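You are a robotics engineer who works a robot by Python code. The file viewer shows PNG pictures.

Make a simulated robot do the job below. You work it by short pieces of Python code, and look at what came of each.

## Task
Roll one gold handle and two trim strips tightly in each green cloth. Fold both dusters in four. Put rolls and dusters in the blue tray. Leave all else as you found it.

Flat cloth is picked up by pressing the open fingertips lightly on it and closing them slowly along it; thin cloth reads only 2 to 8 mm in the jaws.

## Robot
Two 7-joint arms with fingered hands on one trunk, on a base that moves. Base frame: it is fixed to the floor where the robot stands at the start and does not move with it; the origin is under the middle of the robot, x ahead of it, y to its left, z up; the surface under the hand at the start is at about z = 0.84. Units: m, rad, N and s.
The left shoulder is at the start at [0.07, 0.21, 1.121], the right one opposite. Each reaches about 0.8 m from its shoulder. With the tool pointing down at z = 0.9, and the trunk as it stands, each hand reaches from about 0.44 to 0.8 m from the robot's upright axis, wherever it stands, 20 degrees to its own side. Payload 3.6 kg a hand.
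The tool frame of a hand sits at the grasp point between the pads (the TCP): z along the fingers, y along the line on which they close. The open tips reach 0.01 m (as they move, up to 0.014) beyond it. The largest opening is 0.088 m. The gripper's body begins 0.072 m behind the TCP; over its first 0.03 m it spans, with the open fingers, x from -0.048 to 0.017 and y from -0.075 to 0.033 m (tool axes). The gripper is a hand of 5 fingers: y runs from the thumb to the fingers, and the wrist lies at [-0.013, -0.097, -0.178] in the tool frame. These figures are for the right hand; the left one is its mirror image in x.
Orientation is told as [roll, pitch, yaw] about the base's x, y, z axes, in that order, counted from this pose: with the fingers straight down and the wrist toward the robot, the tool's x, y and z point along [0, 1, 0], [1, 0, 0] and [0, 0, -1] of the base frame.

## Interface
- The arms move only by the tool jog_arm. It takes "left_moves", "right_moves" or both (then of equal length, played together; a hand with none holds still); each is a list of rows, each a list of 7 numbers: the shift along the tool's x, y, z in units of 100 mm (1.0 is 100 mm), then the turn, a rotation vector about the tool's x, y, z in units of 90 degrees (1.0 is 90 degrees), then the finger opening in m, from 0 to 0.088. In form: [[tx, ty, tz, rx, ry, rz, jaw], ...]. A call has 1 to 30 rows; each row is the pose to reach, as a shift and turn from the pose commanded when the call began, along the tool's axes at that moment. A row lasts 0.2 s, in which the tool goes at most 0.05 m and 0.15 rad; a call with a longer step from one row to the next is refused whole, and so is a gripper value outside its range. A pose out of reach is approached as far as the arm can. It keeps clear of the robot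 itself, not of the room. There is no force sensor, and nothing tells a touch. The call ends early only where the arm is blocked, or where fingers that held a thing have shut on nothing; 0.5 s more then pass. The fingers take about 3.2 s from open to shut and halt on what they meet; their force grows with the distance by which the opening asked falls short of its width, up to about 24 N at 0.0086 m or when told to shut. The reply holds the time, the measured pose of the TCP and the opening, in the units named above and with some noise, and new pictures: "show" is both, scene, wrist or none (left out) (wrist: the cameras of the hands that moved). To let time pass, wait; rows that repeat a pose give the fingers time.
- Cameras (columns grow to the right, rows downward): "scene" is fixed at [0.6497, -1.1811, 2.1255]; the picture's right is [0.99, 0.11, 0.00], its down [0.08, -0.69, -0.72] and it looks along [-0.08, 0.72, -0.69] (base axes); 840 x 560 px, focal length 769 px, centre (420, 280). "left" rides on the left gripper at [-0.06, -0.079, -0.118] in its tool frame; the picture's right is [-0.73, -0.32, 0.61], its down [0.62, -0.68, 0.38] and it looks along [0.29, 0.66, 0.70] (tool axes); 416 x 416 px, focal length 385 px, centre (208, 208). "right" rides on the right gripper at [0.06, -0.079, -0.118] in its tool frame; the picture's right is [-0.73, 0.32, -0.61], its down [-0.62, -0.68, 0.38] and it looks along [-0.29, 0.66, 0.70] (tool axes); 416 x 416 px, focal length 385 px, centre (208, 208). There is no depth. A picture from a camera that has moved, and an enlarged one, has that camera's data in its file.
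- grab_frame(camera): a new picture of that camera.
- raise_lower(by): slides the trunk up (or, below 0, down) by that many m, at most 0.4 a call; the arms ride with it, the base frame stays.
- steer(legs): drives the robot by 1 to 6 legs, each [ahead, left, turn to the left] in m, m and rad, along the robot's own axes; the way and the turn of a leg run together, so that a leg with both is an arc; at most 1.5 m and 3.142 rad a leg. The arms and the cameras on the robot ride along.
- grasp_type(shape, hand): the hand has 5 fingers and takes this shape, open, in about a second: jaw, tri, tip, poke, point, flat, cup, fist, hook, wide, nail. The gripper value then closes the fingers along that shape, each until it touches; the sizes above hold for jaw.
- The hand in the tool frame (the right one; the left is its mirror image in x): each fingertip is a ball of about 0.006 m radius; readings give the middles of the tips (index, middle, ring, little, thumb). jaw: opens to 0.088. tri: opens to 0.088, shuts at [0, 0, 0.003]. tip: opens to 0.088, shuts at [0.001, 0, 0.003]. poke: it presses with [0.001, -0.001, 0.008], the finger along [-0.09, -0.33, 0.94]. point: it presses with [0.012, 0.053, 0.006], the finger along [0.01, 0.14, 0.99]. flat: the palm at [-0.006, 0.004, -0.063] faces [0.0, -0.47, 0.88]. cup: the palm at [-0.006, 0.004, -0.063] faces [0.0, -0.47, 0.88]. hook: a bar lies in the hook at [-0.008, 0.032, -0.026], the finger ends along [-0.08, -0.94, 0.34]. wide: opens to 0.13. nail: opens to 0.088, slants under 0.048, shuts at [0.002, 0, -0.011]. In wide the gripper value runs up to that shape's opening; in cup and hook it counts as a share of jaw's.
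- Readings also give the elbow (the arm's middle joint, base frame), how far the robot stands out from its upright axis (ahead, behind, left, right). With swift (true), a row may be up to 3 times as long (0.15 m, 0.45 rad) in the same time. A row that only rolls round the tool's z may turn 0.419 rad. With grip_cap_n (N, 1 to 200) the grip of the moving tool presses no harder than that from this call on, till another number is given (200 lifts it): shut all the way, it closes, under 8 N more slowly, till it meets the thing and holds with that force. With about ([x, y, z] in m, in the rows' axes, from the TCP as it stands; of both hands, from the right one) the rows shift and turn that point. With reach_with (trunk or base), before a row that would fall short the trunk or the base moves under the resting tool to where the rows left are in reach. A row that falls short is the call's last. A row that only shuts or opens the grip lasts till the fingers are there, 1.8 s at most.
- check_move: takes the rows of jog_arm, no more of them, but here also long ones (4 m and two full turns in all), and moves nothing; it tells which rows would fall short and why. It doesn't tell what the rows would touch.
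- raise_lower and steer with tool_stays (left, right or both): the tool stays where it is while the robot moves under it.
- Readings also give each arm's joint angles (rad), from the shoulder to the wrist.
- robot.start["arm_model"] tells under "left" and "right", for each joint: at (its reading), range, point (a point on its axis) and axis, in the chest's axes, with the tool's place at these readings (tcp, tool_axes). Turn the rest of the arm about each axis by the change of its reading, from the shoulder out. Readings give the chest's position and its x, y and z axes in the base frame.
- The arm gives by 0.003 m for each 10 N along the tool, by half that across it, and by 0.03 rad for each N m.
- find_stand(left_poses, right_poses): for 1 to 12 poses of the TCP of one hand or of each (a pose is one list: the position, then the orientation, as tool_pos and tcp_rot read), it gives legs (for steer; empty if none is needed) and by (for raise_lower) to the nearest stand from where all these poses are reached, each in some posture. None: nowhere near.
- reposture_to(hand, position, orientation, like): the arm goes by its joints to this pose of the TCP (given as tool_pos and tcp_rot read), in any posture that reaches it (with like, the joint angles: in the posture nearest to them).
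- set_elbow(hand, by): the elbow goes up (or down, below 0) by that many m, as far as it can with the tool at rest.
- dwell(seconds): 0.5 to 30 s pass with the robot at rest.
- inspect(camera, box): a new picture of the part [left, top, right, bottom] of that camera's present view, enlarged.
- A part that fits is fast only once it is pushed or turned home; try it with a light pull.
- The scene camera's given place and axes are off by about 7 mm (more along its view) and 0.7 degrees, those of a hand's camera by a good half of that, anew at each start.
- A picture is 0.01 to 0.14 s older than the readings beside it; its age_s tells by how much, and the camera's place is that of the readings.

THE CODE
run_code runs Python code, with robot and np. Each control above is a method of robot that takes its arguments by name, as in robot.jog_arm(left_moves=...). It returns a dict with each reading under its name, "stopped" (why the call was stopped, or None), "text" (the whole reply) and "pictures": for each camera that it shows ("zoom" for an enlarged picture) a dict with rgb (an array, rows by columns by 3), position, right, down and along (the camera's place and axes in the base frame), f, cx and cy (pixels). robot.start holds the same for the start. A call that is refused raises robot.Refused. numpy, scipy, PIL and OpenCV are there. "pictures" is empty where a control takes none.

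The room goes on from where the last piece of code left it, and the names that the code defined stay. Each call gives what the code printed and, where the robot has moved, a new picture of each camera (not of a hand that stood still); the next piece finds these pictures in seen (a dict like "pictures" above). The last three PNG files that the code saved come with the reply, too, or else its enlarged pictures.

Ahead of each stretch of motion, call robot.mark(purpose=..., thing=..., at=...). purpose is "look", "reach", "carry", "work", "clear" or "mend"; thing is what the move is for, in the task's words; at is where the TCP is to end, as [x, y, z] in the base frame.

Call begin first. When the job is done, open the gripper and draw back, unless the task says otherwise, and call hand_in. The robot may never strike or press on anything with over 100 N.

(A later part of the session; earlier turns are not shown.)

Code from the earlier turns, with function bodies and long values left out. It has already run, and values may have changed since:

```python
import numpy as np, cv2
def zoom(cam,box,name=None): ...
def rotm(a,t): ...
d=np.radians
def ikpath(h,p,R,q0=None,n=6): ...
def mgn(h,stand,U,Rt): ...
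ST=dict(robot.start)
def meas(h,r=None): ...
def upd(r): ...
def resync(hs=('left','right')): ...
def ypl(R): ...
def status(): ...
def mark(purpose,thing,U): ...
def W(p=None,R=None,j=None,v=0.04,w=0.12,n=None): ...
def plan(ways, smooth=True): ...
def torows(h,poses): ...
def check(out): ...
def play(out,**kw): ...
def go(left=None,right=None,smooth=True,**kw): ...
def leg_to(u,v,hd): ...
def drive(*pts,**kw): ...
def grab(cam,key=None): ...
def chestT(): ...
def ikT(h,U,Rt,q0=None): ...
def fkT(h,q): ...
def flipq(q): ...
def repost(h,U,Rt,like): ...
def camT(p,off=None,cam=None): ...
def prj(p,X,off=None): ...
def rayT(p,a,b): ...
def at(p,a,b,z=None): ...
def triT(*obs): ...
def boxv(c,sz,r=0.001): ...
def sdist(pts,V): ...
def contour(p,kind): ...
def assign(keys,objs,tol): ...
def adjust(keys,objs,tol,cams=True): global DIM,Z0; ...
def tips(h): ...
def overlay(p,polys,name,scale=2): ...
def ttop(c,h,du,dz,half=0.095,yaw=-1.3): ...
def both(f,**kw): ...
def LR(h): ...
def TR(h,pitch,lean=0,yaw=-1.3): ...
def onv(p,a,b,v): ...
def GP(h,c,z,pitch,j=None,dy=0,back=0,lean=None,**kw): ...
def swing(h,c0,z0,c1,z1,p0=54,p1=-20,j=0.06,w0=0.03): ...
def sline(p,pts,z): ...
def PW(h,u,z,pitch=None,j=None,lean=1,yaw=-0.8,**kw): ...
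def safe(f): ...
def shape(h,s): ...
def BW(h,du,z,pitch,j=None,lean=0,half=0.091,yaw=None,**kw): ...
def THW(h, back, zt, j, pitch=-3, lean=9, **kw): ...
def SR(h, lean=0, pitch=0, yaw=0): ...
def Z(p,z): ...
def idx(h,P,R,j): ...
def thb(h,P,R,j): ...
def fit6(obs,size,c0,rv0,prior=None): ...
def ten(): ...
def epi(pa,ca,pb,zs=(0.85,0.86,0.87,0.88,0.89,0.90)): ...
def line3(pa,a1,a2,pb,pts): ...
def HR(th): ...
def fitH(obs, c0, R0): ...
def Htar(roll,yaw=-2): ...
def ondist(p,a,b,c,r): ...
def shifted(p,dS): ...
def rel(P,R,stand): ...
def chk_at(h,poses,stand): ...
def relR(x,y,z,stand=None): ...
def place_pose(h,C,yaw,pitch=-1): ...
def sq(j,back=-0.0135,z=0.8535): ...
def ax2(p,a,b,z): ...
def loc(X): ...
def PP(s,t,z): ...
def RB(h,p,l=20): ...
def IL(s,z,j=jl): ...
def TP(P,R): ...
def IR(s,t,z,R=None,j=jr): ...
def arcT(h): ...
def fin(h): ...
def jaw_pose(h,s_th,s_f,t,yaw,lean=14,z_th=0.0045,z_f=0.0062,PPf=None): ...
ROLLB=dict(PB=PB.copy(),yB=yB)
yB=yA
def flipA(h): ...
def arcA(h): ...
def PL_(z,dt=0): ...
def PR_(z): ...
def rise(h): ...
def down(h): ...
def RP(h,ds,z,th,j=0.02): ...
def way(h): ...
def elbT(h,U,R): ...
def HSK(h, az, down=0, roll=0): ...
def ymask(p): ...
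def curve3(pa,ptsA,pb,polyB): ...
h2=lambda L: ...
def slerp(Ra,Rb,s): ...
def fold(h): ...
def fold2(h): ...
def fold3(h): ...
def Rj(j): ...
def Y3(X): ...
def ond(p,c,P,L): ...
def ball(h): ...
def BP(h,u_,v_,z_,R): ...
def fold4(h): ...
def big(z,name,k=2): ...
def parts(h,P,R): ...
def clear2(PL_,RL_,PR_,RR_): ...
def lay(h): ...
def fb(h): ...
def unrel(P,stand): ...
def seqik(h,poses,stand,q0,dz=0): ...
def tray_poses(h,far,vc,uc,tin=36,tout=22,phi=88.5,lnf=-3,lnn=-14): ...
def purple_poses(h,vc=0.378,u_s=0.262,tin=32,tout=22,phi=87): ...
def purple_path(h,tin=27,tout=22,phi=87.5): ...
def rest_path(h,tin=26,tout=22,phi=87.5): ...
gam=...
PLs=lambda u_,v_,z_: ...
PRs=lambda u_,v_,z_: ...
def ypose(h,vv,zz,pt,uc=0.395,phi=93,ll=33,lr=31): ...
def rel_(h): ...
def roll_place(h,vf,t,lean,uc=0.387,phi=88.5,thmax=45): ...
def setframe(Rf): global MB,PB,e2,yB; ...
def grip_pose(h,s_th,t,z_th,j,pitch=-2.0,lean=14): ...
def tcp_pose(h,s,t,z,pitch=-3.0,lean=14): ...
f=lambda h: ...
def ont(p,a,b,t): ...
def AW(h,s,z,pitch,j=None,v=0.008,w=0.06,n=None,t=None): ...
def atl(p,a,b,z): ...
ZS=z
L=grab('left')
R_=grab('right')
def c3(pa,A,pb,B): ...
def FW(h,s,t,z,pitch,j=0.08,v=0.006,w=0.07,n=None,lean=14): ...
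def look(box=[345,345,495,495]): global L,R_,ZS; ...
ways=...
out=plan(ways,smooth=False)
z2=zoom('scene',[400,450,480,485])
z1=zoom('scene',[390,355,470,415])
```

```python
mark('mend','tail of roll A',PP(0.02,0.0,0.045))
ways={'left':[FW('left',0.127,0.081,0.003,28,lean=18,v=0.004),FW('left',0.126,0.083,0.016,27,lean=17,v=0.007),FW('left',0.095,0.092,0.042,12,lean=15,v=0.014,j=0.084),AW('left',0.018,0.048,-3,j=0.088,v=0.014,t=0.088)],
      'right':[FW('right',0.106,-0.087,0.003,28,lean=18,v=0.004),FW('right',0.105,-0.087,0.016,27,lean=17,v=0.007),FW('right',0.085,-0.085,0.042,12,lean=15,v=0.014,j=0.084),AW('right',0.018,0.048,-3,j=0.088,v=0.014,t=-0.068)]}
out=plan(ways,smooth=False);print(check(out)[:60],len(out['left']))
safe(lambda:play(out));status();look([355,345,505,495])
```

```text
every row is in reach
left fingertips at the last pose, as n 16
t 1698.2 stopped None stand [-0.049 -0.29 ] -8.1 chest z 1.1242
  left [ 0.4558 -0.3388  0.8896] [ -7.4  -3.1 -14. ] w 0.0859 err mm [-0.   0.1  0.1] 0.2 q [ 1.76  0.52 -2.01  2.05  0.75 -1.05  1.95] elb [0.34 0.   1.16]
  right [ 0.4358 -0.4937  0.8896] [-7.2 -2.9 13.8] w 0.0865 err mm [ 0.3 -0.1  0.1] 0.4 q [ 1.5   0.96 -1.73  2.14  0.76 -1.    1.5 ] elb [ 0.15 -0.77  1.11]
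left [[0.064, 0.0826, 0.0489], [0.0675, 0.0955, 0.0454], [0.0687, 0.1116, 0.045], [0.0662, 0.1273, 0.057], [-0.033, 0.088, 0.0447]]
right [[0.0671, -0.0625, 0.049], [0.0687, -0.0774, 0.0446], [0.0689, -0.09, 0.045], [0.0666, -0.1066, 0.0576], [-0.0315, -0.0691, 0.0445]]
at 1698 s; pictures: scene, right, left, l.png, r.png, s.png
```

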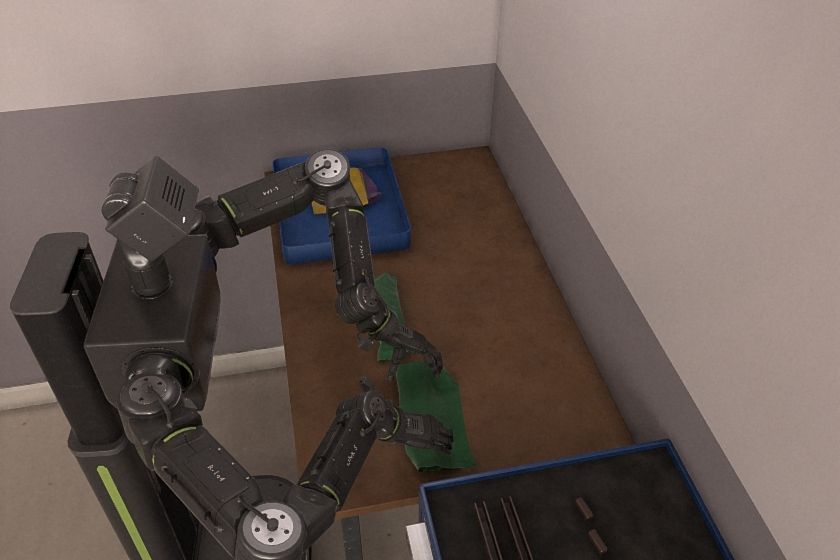

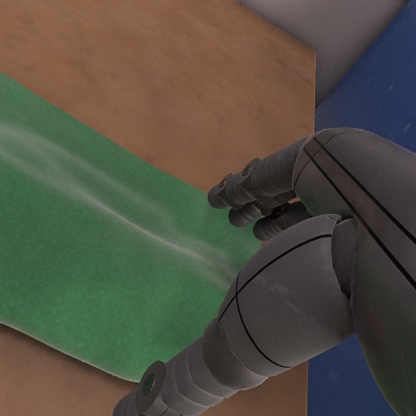

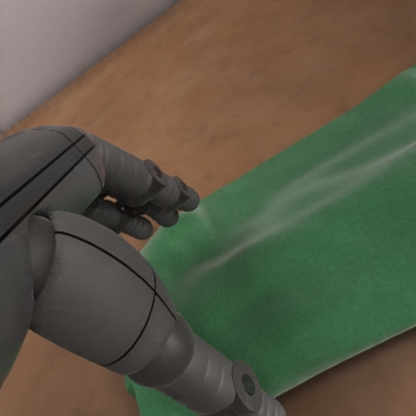

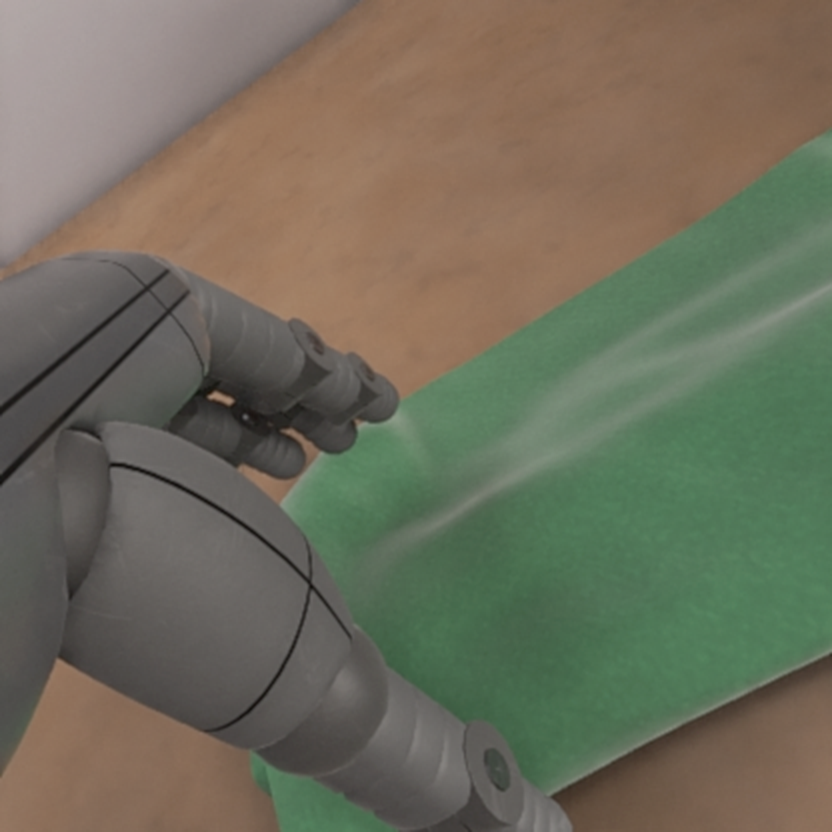

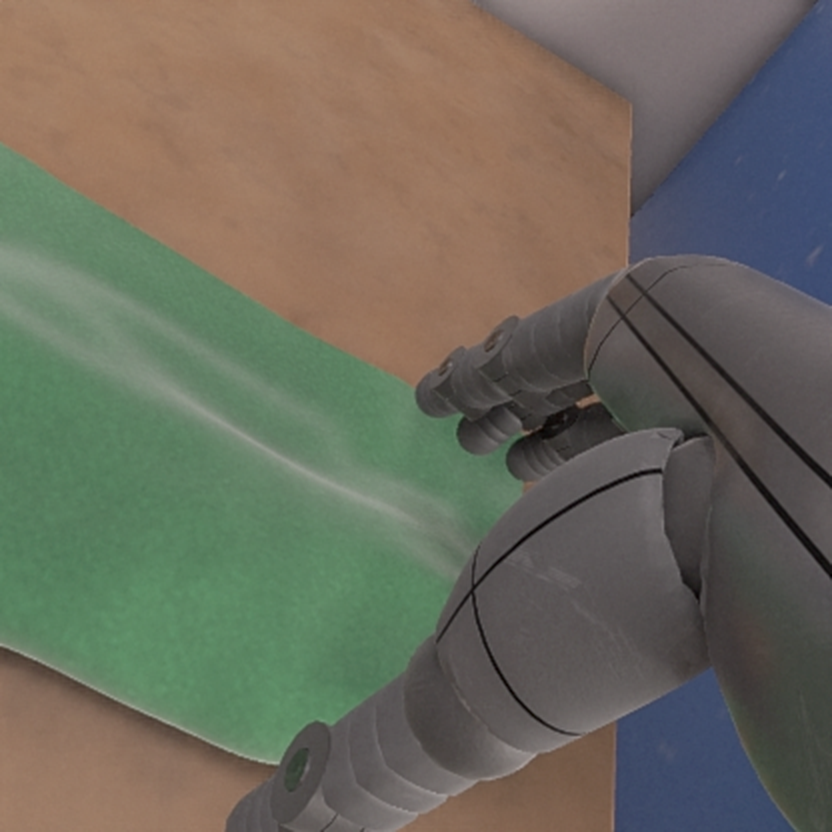

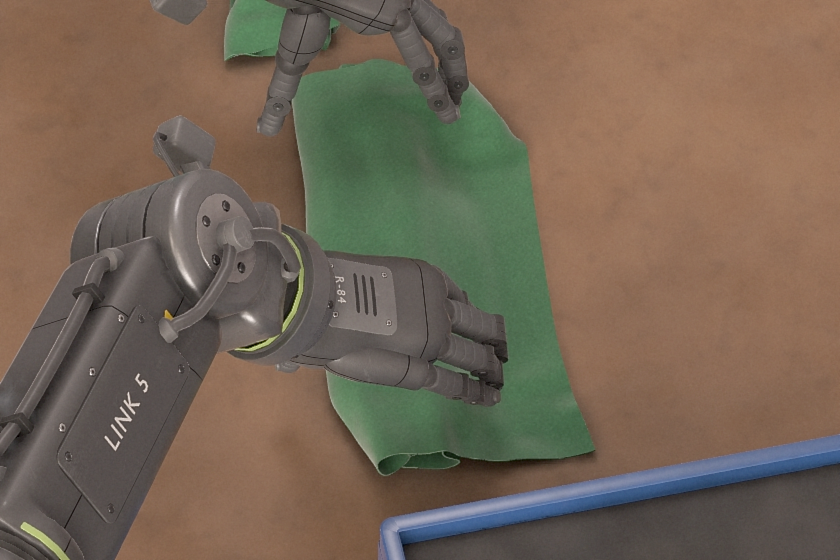

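```python
rl=[(185,278),(230,255),(270,230),(330,187),(380,163),(415,143)]
rr=[(0,150),(50,178),(100,206),(150,234),(190,252),(230,285)]
print('ridge L',[atl(L,*c,0.022).tolist() for c in rl]);print('ridge R',[atl(R_,*c,0.022).tolist() for c in rr])
print('rear L',[atl(L,*c,0.008).tolist() for c in((275,398),(340,364),(415,326))]);print('rear R',[atl(R_,*c,0.008).tolist() for c in((0,323),(60,352),(110,375),(140,383))])
print('rear S',[atl(ZS,*c,0.012).tolist() for c in((293,105),(305,190),(328,385),(340,420),(380,470))])
print('tail S',[atl(ZS,*c,0.002).tolist() for c in((470,85),(528,148),(540,260),(560,360),(595,450))])
z2=zoom('scene',[405,450,465,480]);gam(z2,'s2.png',0.6);z2['cam']='scene'
z1=zoom('scene',[390,355,470,415]);gam(z1,'s1.png',0.6);z1['cam']='scene'
```

```text
ridge L [[0.0458, 0.1051, 0.022], [0.0442, 0.08, 0.022], [0.0452, 0.0574, 0.022], [0.0495, 0.0229, 0.022], [0.0469, -0.0015, 0.022], [0.0468, -0.019, 0.022]]
ridge R [[0.0441, 0.0343, 0.022], [0.0449, 0.0093, 0.022], [0.0457, -0.0167, 0.022], [0.0466, -0.0438, 0.022], [0.0497, -0.0653, 0.022], [0.0448, -0.0904, 0.022]]
rear L [[-0.0173, 0.0895, 0.008], [-0.0172, 0.0605, 0.008], [-0.0175, 0.0289, 0.008]]
rear R [[-0.0161, -0.0119, 0.008], [-0.0151, -0.0373, 0.008], [-0.0138, -0.0592, 0.008], [-0.011, -0.0718, 0.008]]
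rear S [[-0.0194, 0.1253, 0.012], [-0.0167, 0.0641, 0.012], [-0.0135, -0.0645, 0.012], [-0.0089, -0.0863, 0.012], [0.0092, -0.1179, 0.012]]
tail S [[0.0845, 0.1395, 0.002], [0.1123, 0.0906, 0.002], [0.1092, 0.0128, 0.002], [0.1115, -0.0528, 0.002], [0.1223, -0.1094, 0.002]]
at 1698 s; pictures: s2.png, s1.png
```

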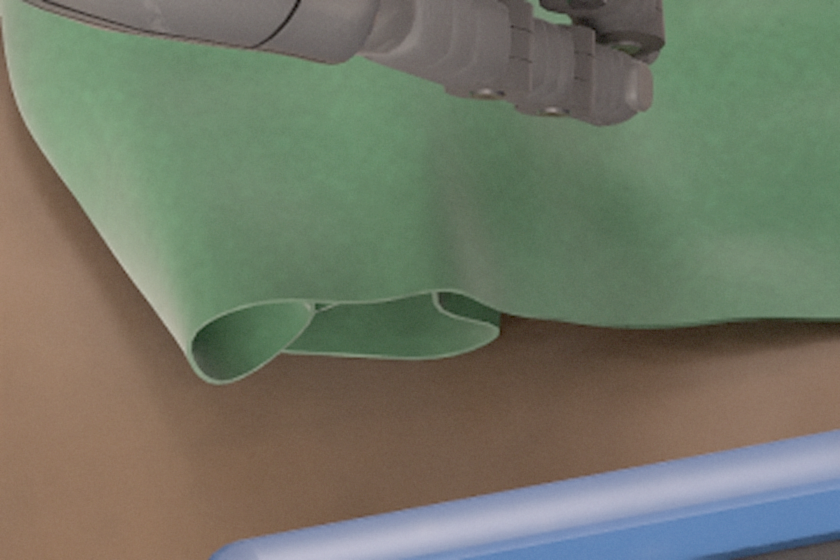

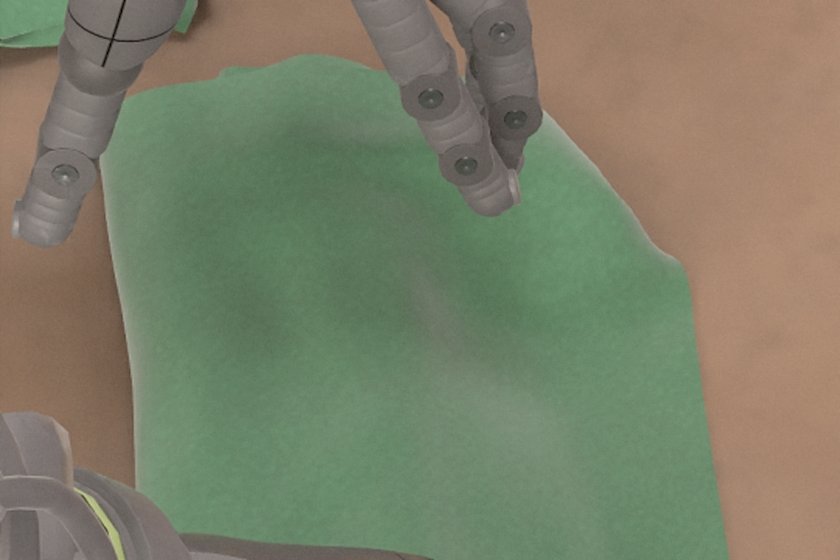

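```python
TA={'left':0.090,'right':-0.066}
mark('reach','roll A',PP(0.018,0.012,0.008))
ways={h:[AW(h,0.0175,0.026,-3,j=0.085,v=0.011),AW(h,0.0175,0.008,-3,j=0.084,v=0.006),AW(h,0.0195,0.008,-3,j=0.055,n=8)] for h in TA}
out=plan(ways,smooth=False);print(check(out)[:60],len(out['left']))
safe(lambda:play(out,grip_cap_n=13));status();look([355,345,505,495])
```

```text
every row is in reach
left fingertips at the last pose, as n 14
t 1705.3 stopped None stand [-0.049 -0.29 ] -8.1 chest z 1.1242
  left [ 0.457  -0.3373  0.8517] [ -7.6  -2.8 -14. ] w 0.0505 err mm [-0.7 -0.2  2.2] 0.2 q [ 1.66  0.52 -2.03  2.    0.65 -1.02  1.97] elb [ 0.34 -0.    1.14]
  right [ 0.4376 -0.4921  0.8515] [-7.2 -2.8 13.8] w 0.0577 err mm [ 0.3 -0.3  2. ] 0.4 q [ 1.41  0.94 -1.74  2.09  0.65 -0.96  1.53] elb [ 0.16 -0.76  1.09]
left [[0.0486, 0.0839, 0.0099], [0.0501, 0.0982, 0.0068], [0.0488, 0.1122, 0.0061], [0.0467, 0.1273, 0.0132], [-0.0147, 0.0889, 0.0063]]
right [[0.0535, -0.0596, 0.0093], [0.0521, -0.0739, 0.0069], [0.0551, -0.0883, 0.0063], [0.0528, -0.1022, 0.0128], [-0.0163, -0.0644, 0.0053]]
at 1705 s; pictures: scene, right, left, l.png, r.png, s.png
```

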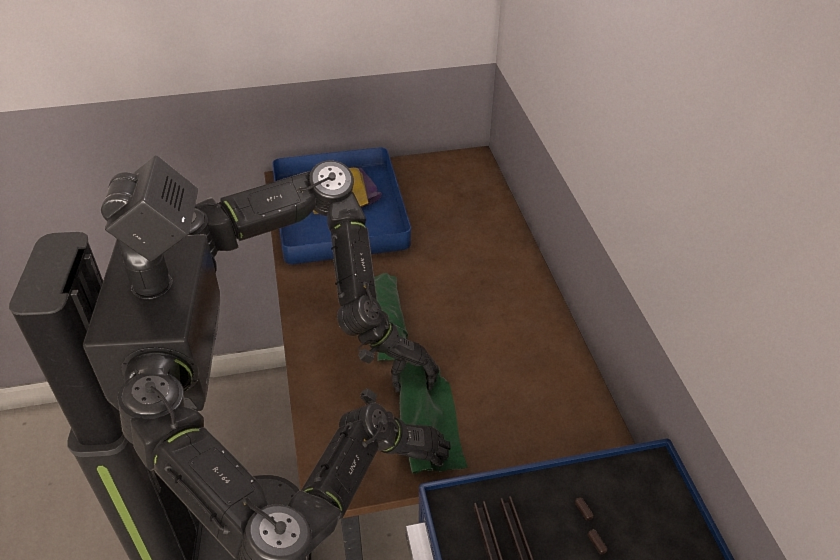

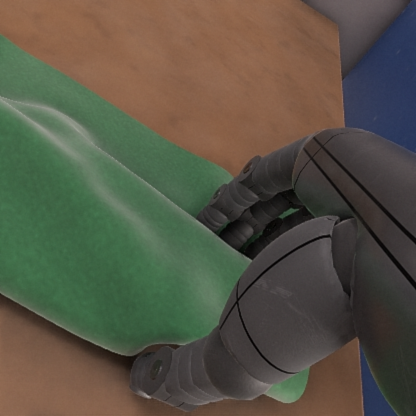

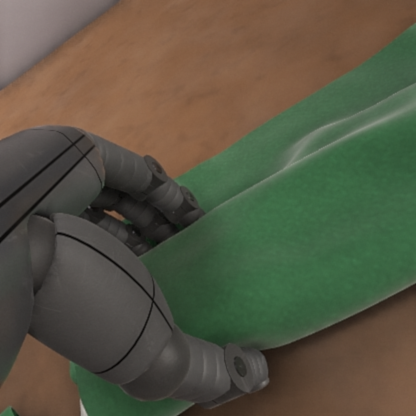

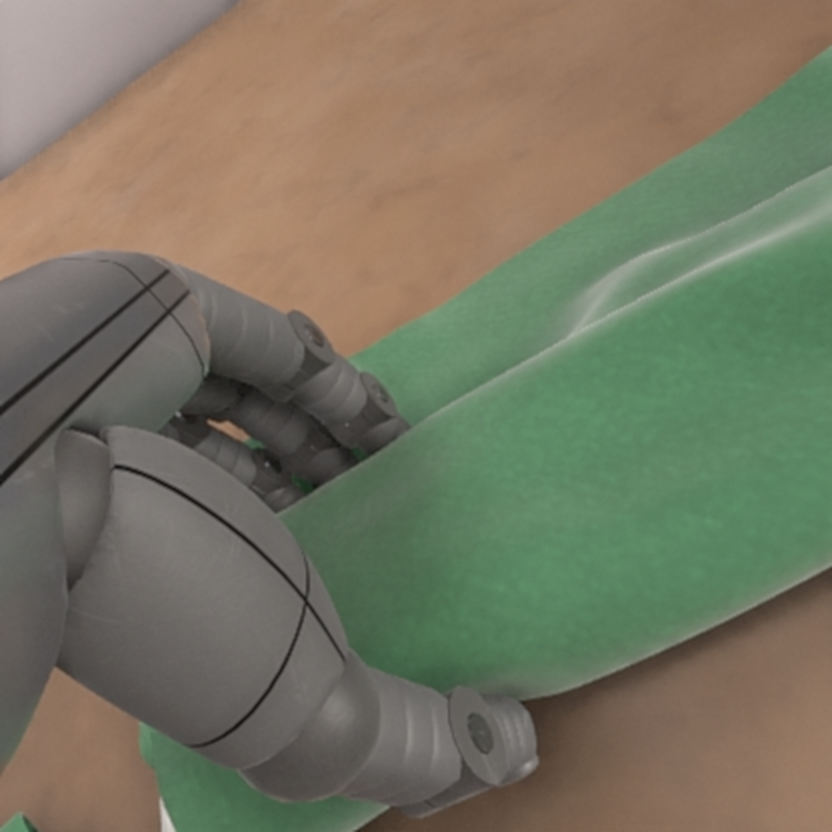

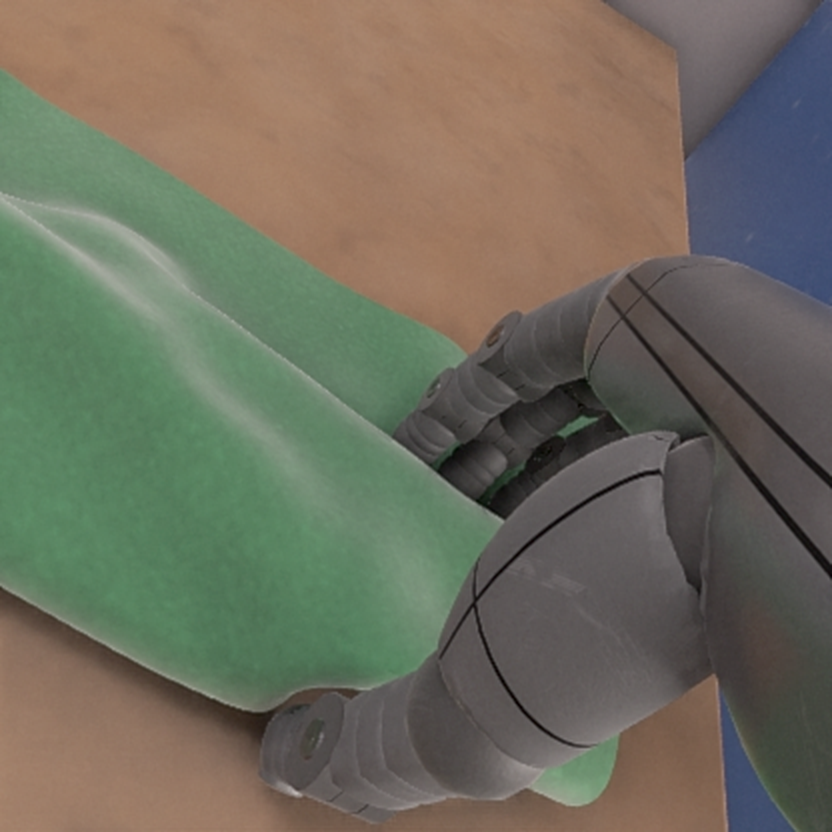

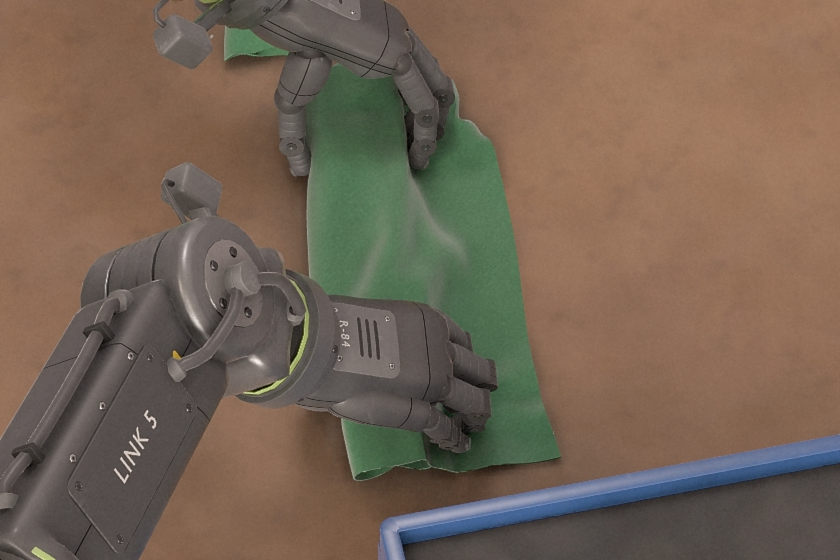

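```python
z3=zoom('left',[30,330,150,416]);gam(z3,'l.png',0.65,2);z3['cam']='left'
print([ont(L,82,408,t) for t in(0.13,0.14,0.15,0.16)],[atl(L,82,408,z) for z in (0.005,0.012,0.02)])
z1=zoom('scene',[385,345,465,405]);gam(z1,'s1.png',0.6);z1['cam']='scene'
```

```text
[array([-0.0159,  0.13  ,  0.038 ]), array([-0.0089,  0.14  ,  0.0249]), array([-0.002 ,  0.15  ,  0.0119]), array([ 0.005 ,  0.16  , -0.0012])] [array([0.0017, 0.1553, 0.005 ]), array([-0.002 ,  0.1499,  0.012 ]), array([-0.0063,  0.1438,  0.02  ])]
at 1705 s; pictures: l.png, s1.png
```

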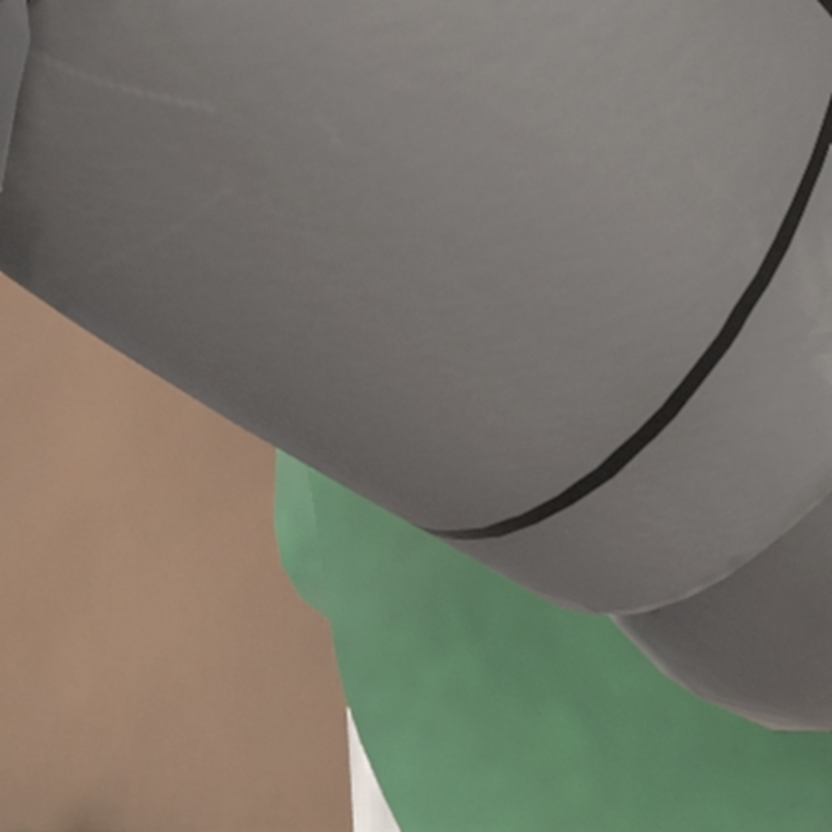

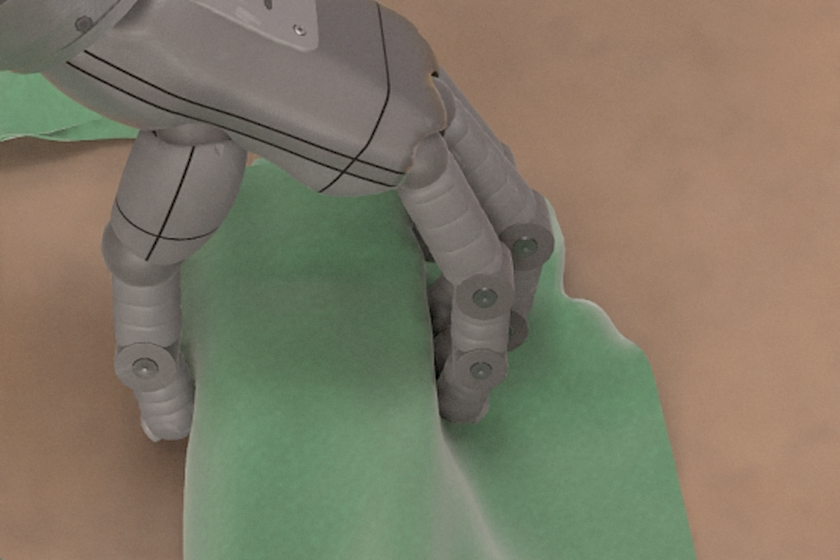

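```python
print('B corner',[atl(ZS,*c,z).tolist() for c in((225,58),(280,55)) for z in(0.005,0.02)],atl(L,10,408,0.02))
print('B in A frame',[loc(ROLLB['PB']+rotm([0,0,1],d(ROLLB['yB']))@[s,t,0]).tolist() for s in(-0.003,0.063) for t in(-0.125,)])
print('strip',[atl(z3,*c,0.012).tolist() for c in((175,355),(178,415),(200,415))])
print('cloth end',[atl(z3,*c,0.022).tolist() for c in((166,310),(175,355),(200,415))])
THM={h:np.array(ST[h+'_fingertips'])[4] for h in TA};print(THM)
def TW(h,s,t,z,pitch,lean,j=0.05,v=0.01,w=0.09,n=None):
    R=TR(h,pitch,lean,yB);return W(PP(s,t,z)-R@THM[h],R,j,v=v,w=w,n=n)
for pit,ln in((-25,20),(-25,30),(-18,30),(-18,38)):
    ways={'left':[AW('left',0.0195,0.008,-3,j=0.076,n=5),AW('left',0.0195,0.045,-5,j=0.076,v=0.012),TW('left',-0.002,0.165,0.045,pit,ln,v=0.02),TW('left',-0.002,0.163,0.009,pit,ln),TW('left',-0.002,0.125,0.009,pit,ln)]}
    out=plan(ways,smooth=False);print(pit,ln,check(out)[:150])
    p,R=out['left'][-1][:2];print([loc(p+R@f).tolist() for f in np.array(ST['left_fingertips'])])
```

```text
B corner [[-0.0565, 0.1696, 0.005], [-0.0566, 0.1569, 0.02], [-0.0243, 0.1691, 0.005], [-0.0247, 0.1564, 0.02]] [0.008  0.1756 0.02  ]
B in A frame [[-0.0572, 0.1717, 0.0], [0.0088, 0.1727, 0.0]]
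strip [[0.0017, 0.1503, 0.012], [-0.0045, 0.1504, 0.012], [-0.0057, 0.1478, 0.012]]
cloth end [[0.0009, 0.1433, 0.022], [-0.004, 0.1426, 0.022], [-0.0107, 0.1403, 0.022]]
{'left': array([-0.0003, -0.0337,  0.0024]), 'right': array([ 0.0012, -0.0363,  0.0033])}
-25 20 every row is in reach
left fingertips at the last pose, as now bent (base frame): [[0.57, -0.139, 0.878], [0.57, -0.124, 0.873], [0.567, -0.111, 0.872
[[0.055, 0.1202, 0.0367], [0.0582, 0.134, 0.0331], [0.0578, 0.1479, 0.0305], [0.0539, 0.1637, 0.0349], [-0.002, 0.125, 0.009]]
-25 30 every row is in reach
left fingertips at the last pose, as now bent (base frame): [[0.57, -0.138, 0.879], [0.57, -0.125, 0.872], [0.569, -0.112, 0.868
[[0.0547, 0.1204, 0.0375], [0.0588, 0.1333, 0.0317], [0.0595, 0.1466, 0.027], [0.0567, 0.1631, 0.0288], [-0.002, 0.125, 0.009]]
-18 30 every row is in reach
left fingertips at the last pose, as now bent (base frame): [[0.573, -0.138, 0.872], [0.573, -0.125, 0.865], [0.57, -0.112, 0.86
[[0.0577, 0.1204, 0.0303], [0.0611, 0.1333, 0.0241], [0.0612, 0.1466, 0.0194], [0.0587, 0.1631, 0.0215], [-0.002, 0.125, 0.009]]
-18 38 every row is in reach
left fingertips at the last pose, as now bent (base frame): [[0.573, -0.138, 0.872], [0.573, -0.125, 0.863], [0.572, -0.113, 0.8
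[[0.0575, 0.1207, 0.0309], [0.0615, 0.1325, 0.0231], [0.0621, 0.145, 0.0166], [0.0603, 0.1617, 0.0165], [-0.002, 0.125, 0.009]]
at 1705 s; pictures: scene
```

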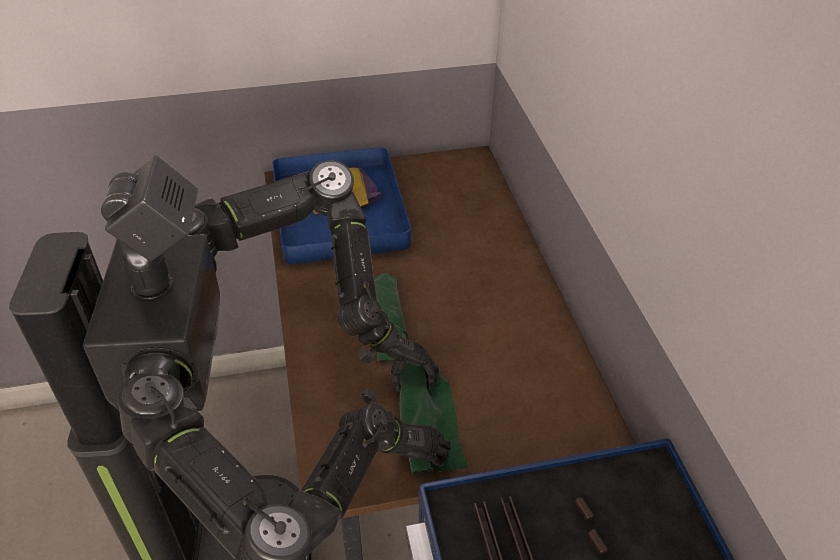

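```python
mark('mend','trim strip in roll A',PP(0.025,0.16,0.05))
ways={'left':[AW('left',0.0195,0.008,-3,j=0.076,n=5),AW('left',0.0195,0.044,-5,j=0.074,v=0.012),TW('left',-0.002,0.163,0.040,-24,15,v=0.016)],
      'right':[AW('right',0.0195,0.008,-3,j=0.073,n=5),W(),W()]}
out=plan(ways,smooth=True);print(check(out)[:60],len(out['left']))
safe(lambda:play(out));status();look([355,335,505,485])
```

```text
every row is in reach
left fingertips at the last pose, as n 13
t 1710.5 stopped None stand [-0.049 -0.29 ] -8.1 chest z 1.1229
  left [ 0.4759 -0.266   0.8968] [ -7.7 -23.9 -15.1] w 0.0502 err mm [ 0.3 -1.  -0.5] 0.3 q [ 1.68  0.8  -2.11  2.24  0.12 -1.1   2.08] elb [0.31 0.08 1.13]
  right [ 0.4369 -0.4914  0.851 ] [-7.2 -2.7 13.8] w 0.0741 err mm [-0.3  0.4  1.5] 0.5 q [ 1.41  0.94 -1.74  2.09  0.66 -0.96  1.53] elb [ 0.16 -0.76  1.08]
left [[0.0563, 0.1573, 0.0667], [0.0593, 0.171, 0.0631], [0.0609, 0.1848, 0.0629], [0.0581, 0.1999, 0.0684], [0.0003, 0.1628, 0.0393]]
right [[0.0614, -0.0598, 0.0087], [0.0616, -0.0734, 0.0059], [0.0619, -0.088, 0.0063], [0.0608, -0.1041, 0.0155], [-0.0239, -0.0651, 0.004]]
at 1710 s; pictures: scene, right, left, l.png, r.png, s.png
```

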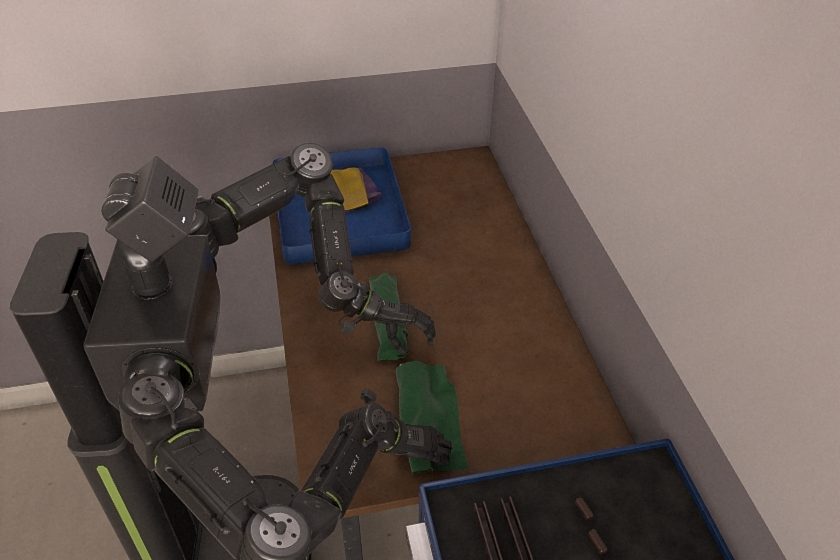

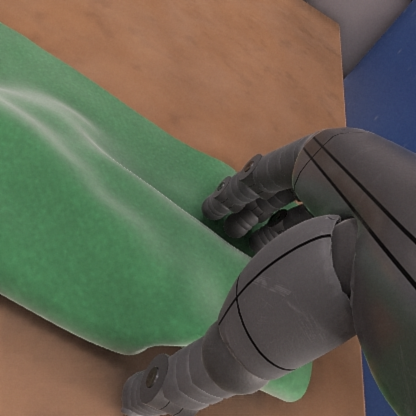

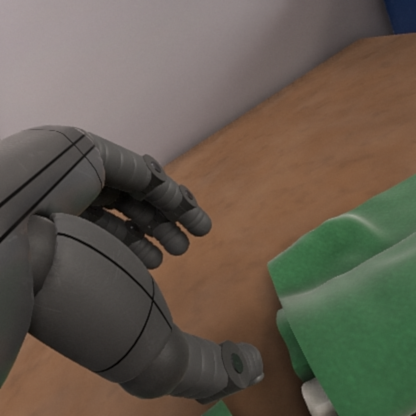

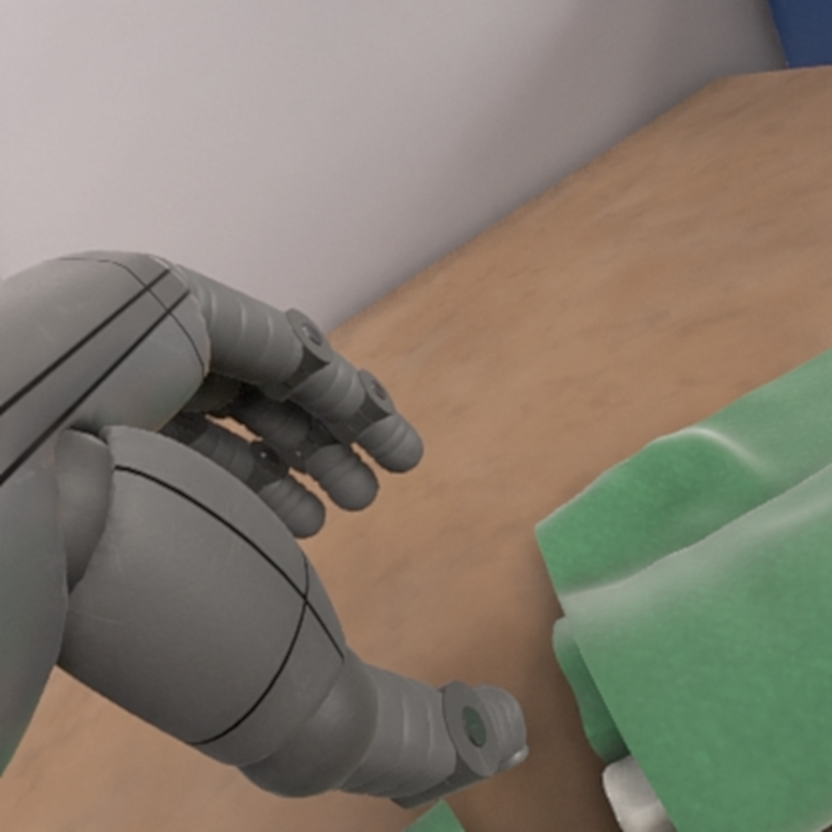

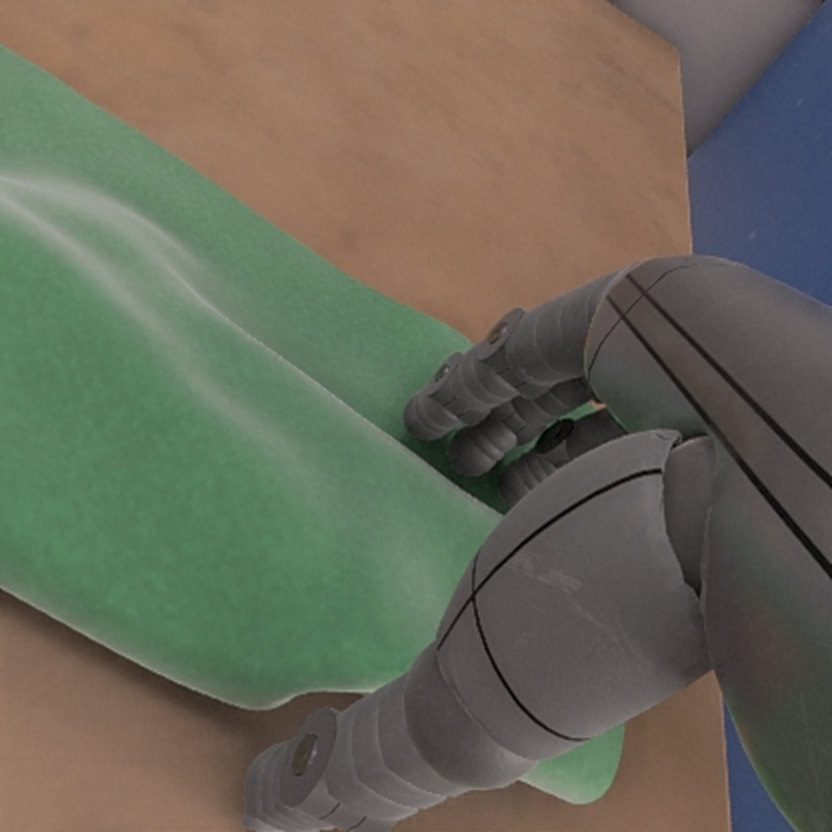

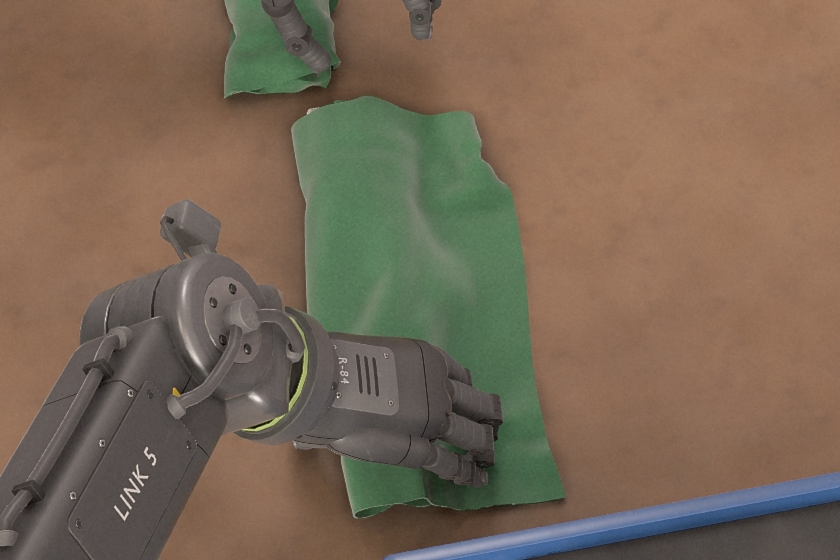

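```python
z3=zoom('left',[250,290,376,416]);gam(z3,'l.png',0.7,2);z3['cam']='left'
z1=zoom('scene',[392,348,432,375]);gam(z1,'s1.png',0.6);z1['cam']='scene'
print([atl(L,*c,z).tolist() for c in((303,385),(313,414),(316,379)) for z in(0.011,0.016)])
print([atl(ZS,*c,z).tolist() for c in((308,109),(319,108)) for z in(0.011,0.016)])
```

```text
[[0.0041, 0.1507, 0.011], [0.0002, 0.1501, 0.016], [-0.0077, 0.1515, 0.011], [-0.0112, 0.1509, 0.016], [0.0038, 0.1453, 0.011], [-0.0001, 0.1449, 0.016]]
[[-0.0091, 0.1501, 0.011], [-0.0093, 0.146, 0.016], [-0.0026, 0.1503, 0.011], [-0.0029, 0.1462, 0.016]]
at 1710 s; pictures: l.png, s1.png
```

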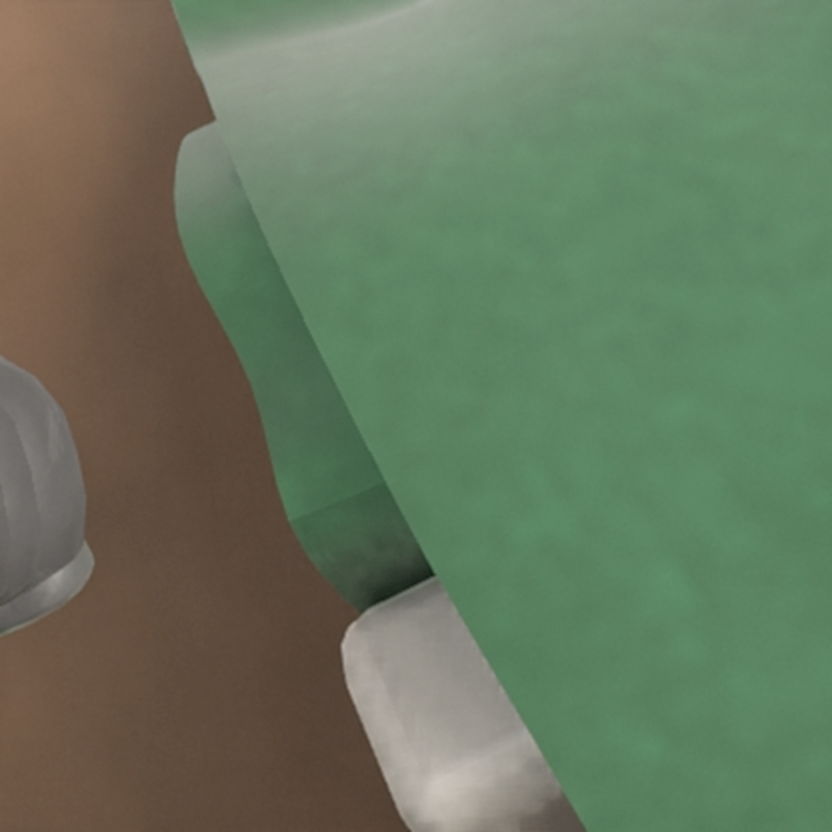

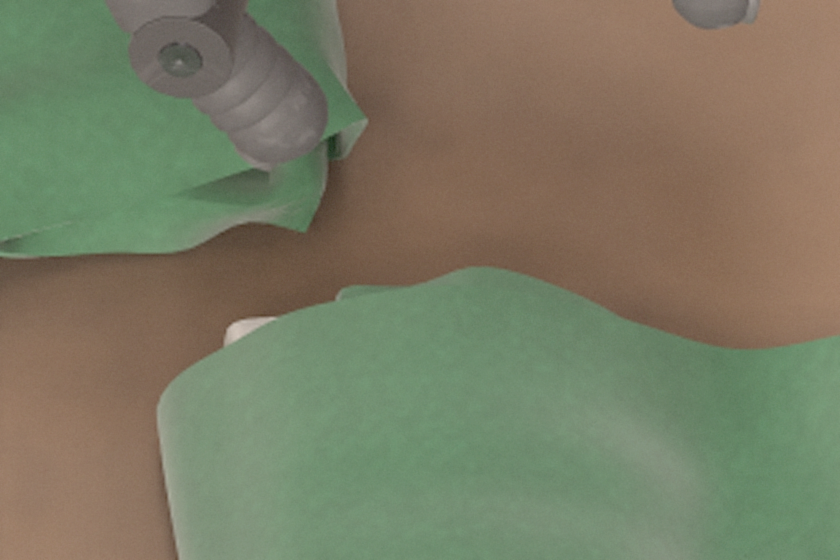

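```python
mark('mend','trim strip in roll A',PP(0.027,0.131,0.017))
ways={'left':[TW('left',-0.003,0.1615,0.018,-21,15,v=0.008),TW('left',-0.003,0.160,0.0080,-19,16,v=0.004),TW('left',-0.003,0.150,0.0078,-18,22,v=0.003),TW('left',-0.003,0.132,0.0078,-18,33,v=0.003),TW('left',-0.003,0.152,0.011,-18,28,v=0.007),TW('left',-0.003,0.155,0.040,-14,18,v=0.012)]}
out=plan(ways,smooth=False);print(check(out)[:60],len(out['left']))
safe(lambda:play(out));status();look([355,335,505,485])
```

```text
every row is in reach
left fingertips at the last pose, as n 22
t 1715.7 stopped None stand [-0.049 -0.29 ] -8.1 chest z 1.1231
  left [ 0.4763 -0.2734  0.8911] [ -7.5 -14.  -17.9] w 0.0496 err mm [ 0.4 -0.4 -0.7] 0.1 q [ 1.76  0.78 -2.13  2.17  0.36 -0.95  2.05] elb [0.31 0.07 1.15]
  right [ 0.4372 -0.4913  0.8507] [-7.2 -2.6 13.8] w 0.0719 err mm [-0.   0.5  1.2] 0.5 q [ 1.41  0.94 -1.74  2.09  0.66 -0.96  1.53] elb [ 0.16 -0.76  1.08]
left [[0.0591, 0.1501, 0.0563], [0.0616, 0.1635, 0.0516], [0.0632, 0.1773, 0.0505], [0.0616, 0.1926, 0.0557], [-0.0007, 0.1553, 0.0387]]
right [[0.0616, -0.0597, 0.0084], [0.0618, -0.0733, 0.0055], [0.0621, -0.0879, 0.0059], [0.0611, -0.104, 0.0152], [-0.0234, -0.0657, 0.0055]]
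at 1716 s; pictures: scene, left, l.png, r.png, s.png
```

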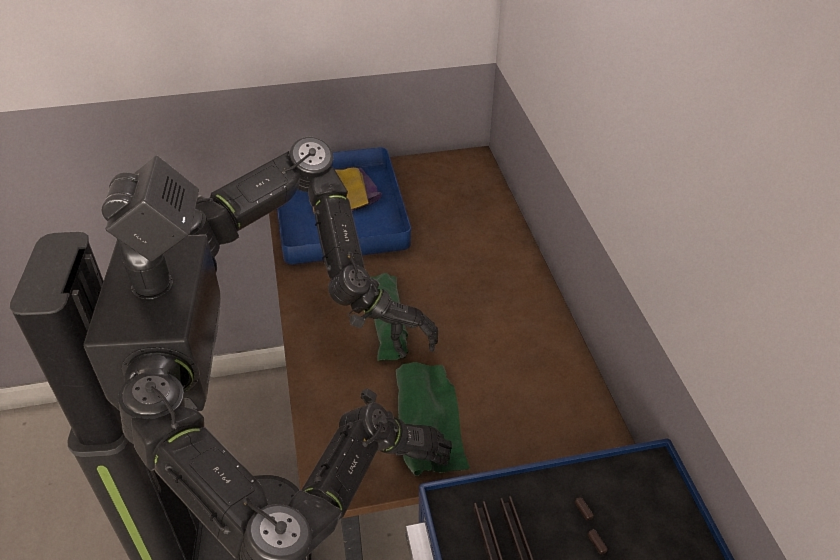

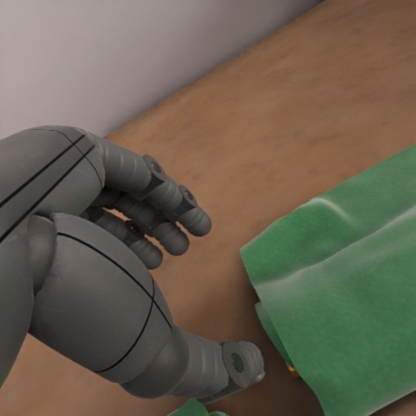

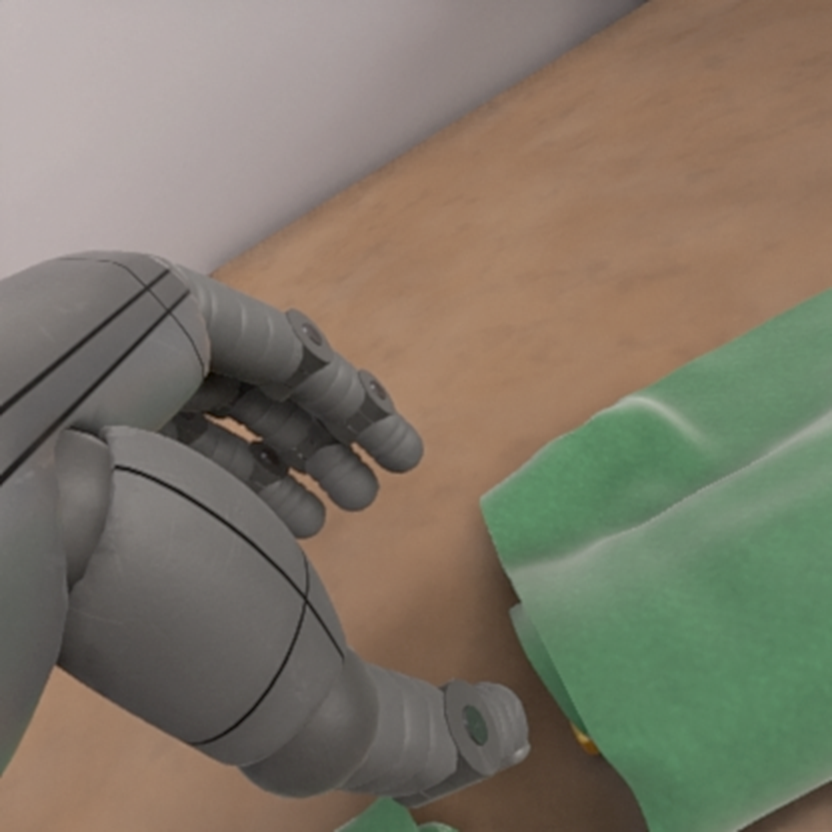

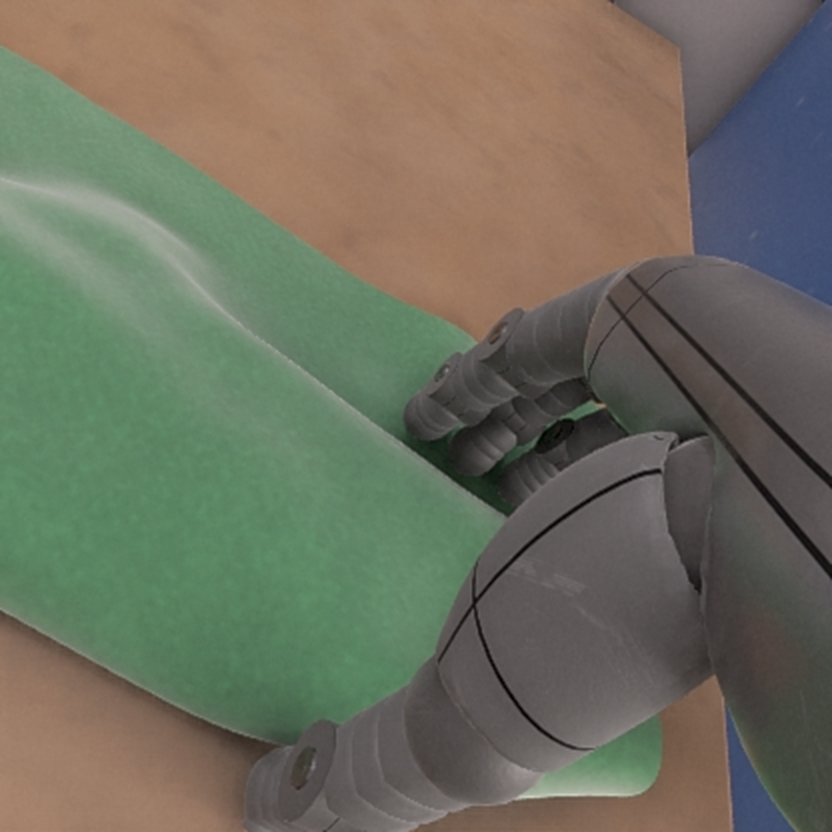

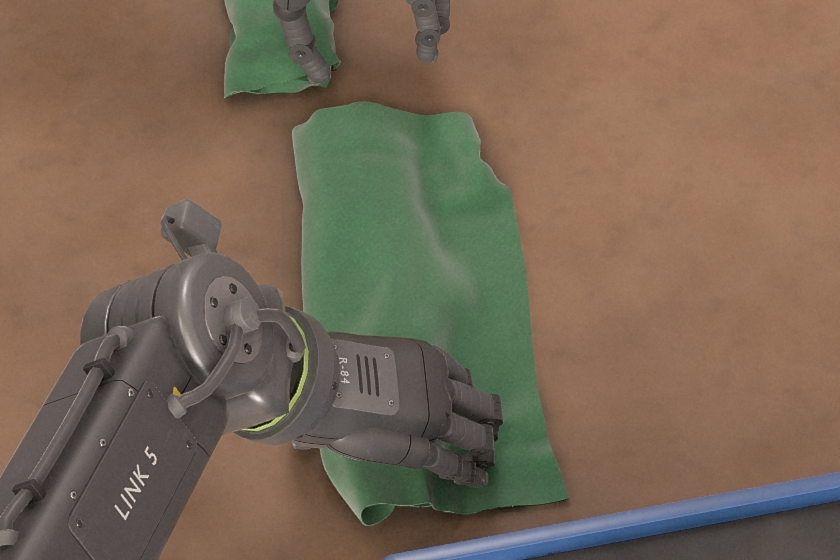

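```python
z3=zoom('left',[235,290,345,400]);gam(z3,'l.png',0.6,2);z3['cam']='left'
print([atl(L,*c,z).tolist() for c in((286,365),(294,377),(299,374)) for z in(0.008,0.018)])
print('flap',[atl(L,*c,z).tolist() for c in((256,305),(270,340),(284,362)) for z in(0.015,0.022)])
print('top',[atl(L,*c,z).tolist() for c in((258,290),(296,368),(325,412)) for z in(0.02,0.028)])
```

```text
[[0.01, 0.1447, 0.008], [0.004, 0.1439, 0.018], [0.0041, 0.1438, 0.008], [-0.0015, 0.143, 0.018], [0.0042, 0.1415, 0.008], [-0.0014, 0.1409, 0.018]]
flap [[0.0382, 0.1453, 0.015], [0.0323, 0.1447, 0.022], [0.0187, 0.1459, 0.015], [0.0139, 0.1452, 0.022], [0.0073, 0.1444, 0.015], [0.003, 0.1438, 0.022]]
top [[0.041, 0.1413, 0.02], [0.0339, 0.1407, 0.028], [0.0, 0.1408, 0.02], [-0.0046, 0.1403, 0.028], [-0.0178, 0.1384, 0.02], [-0.0214, 0.1381, 0.028]]
at 1716 s; pictures: l.png
```

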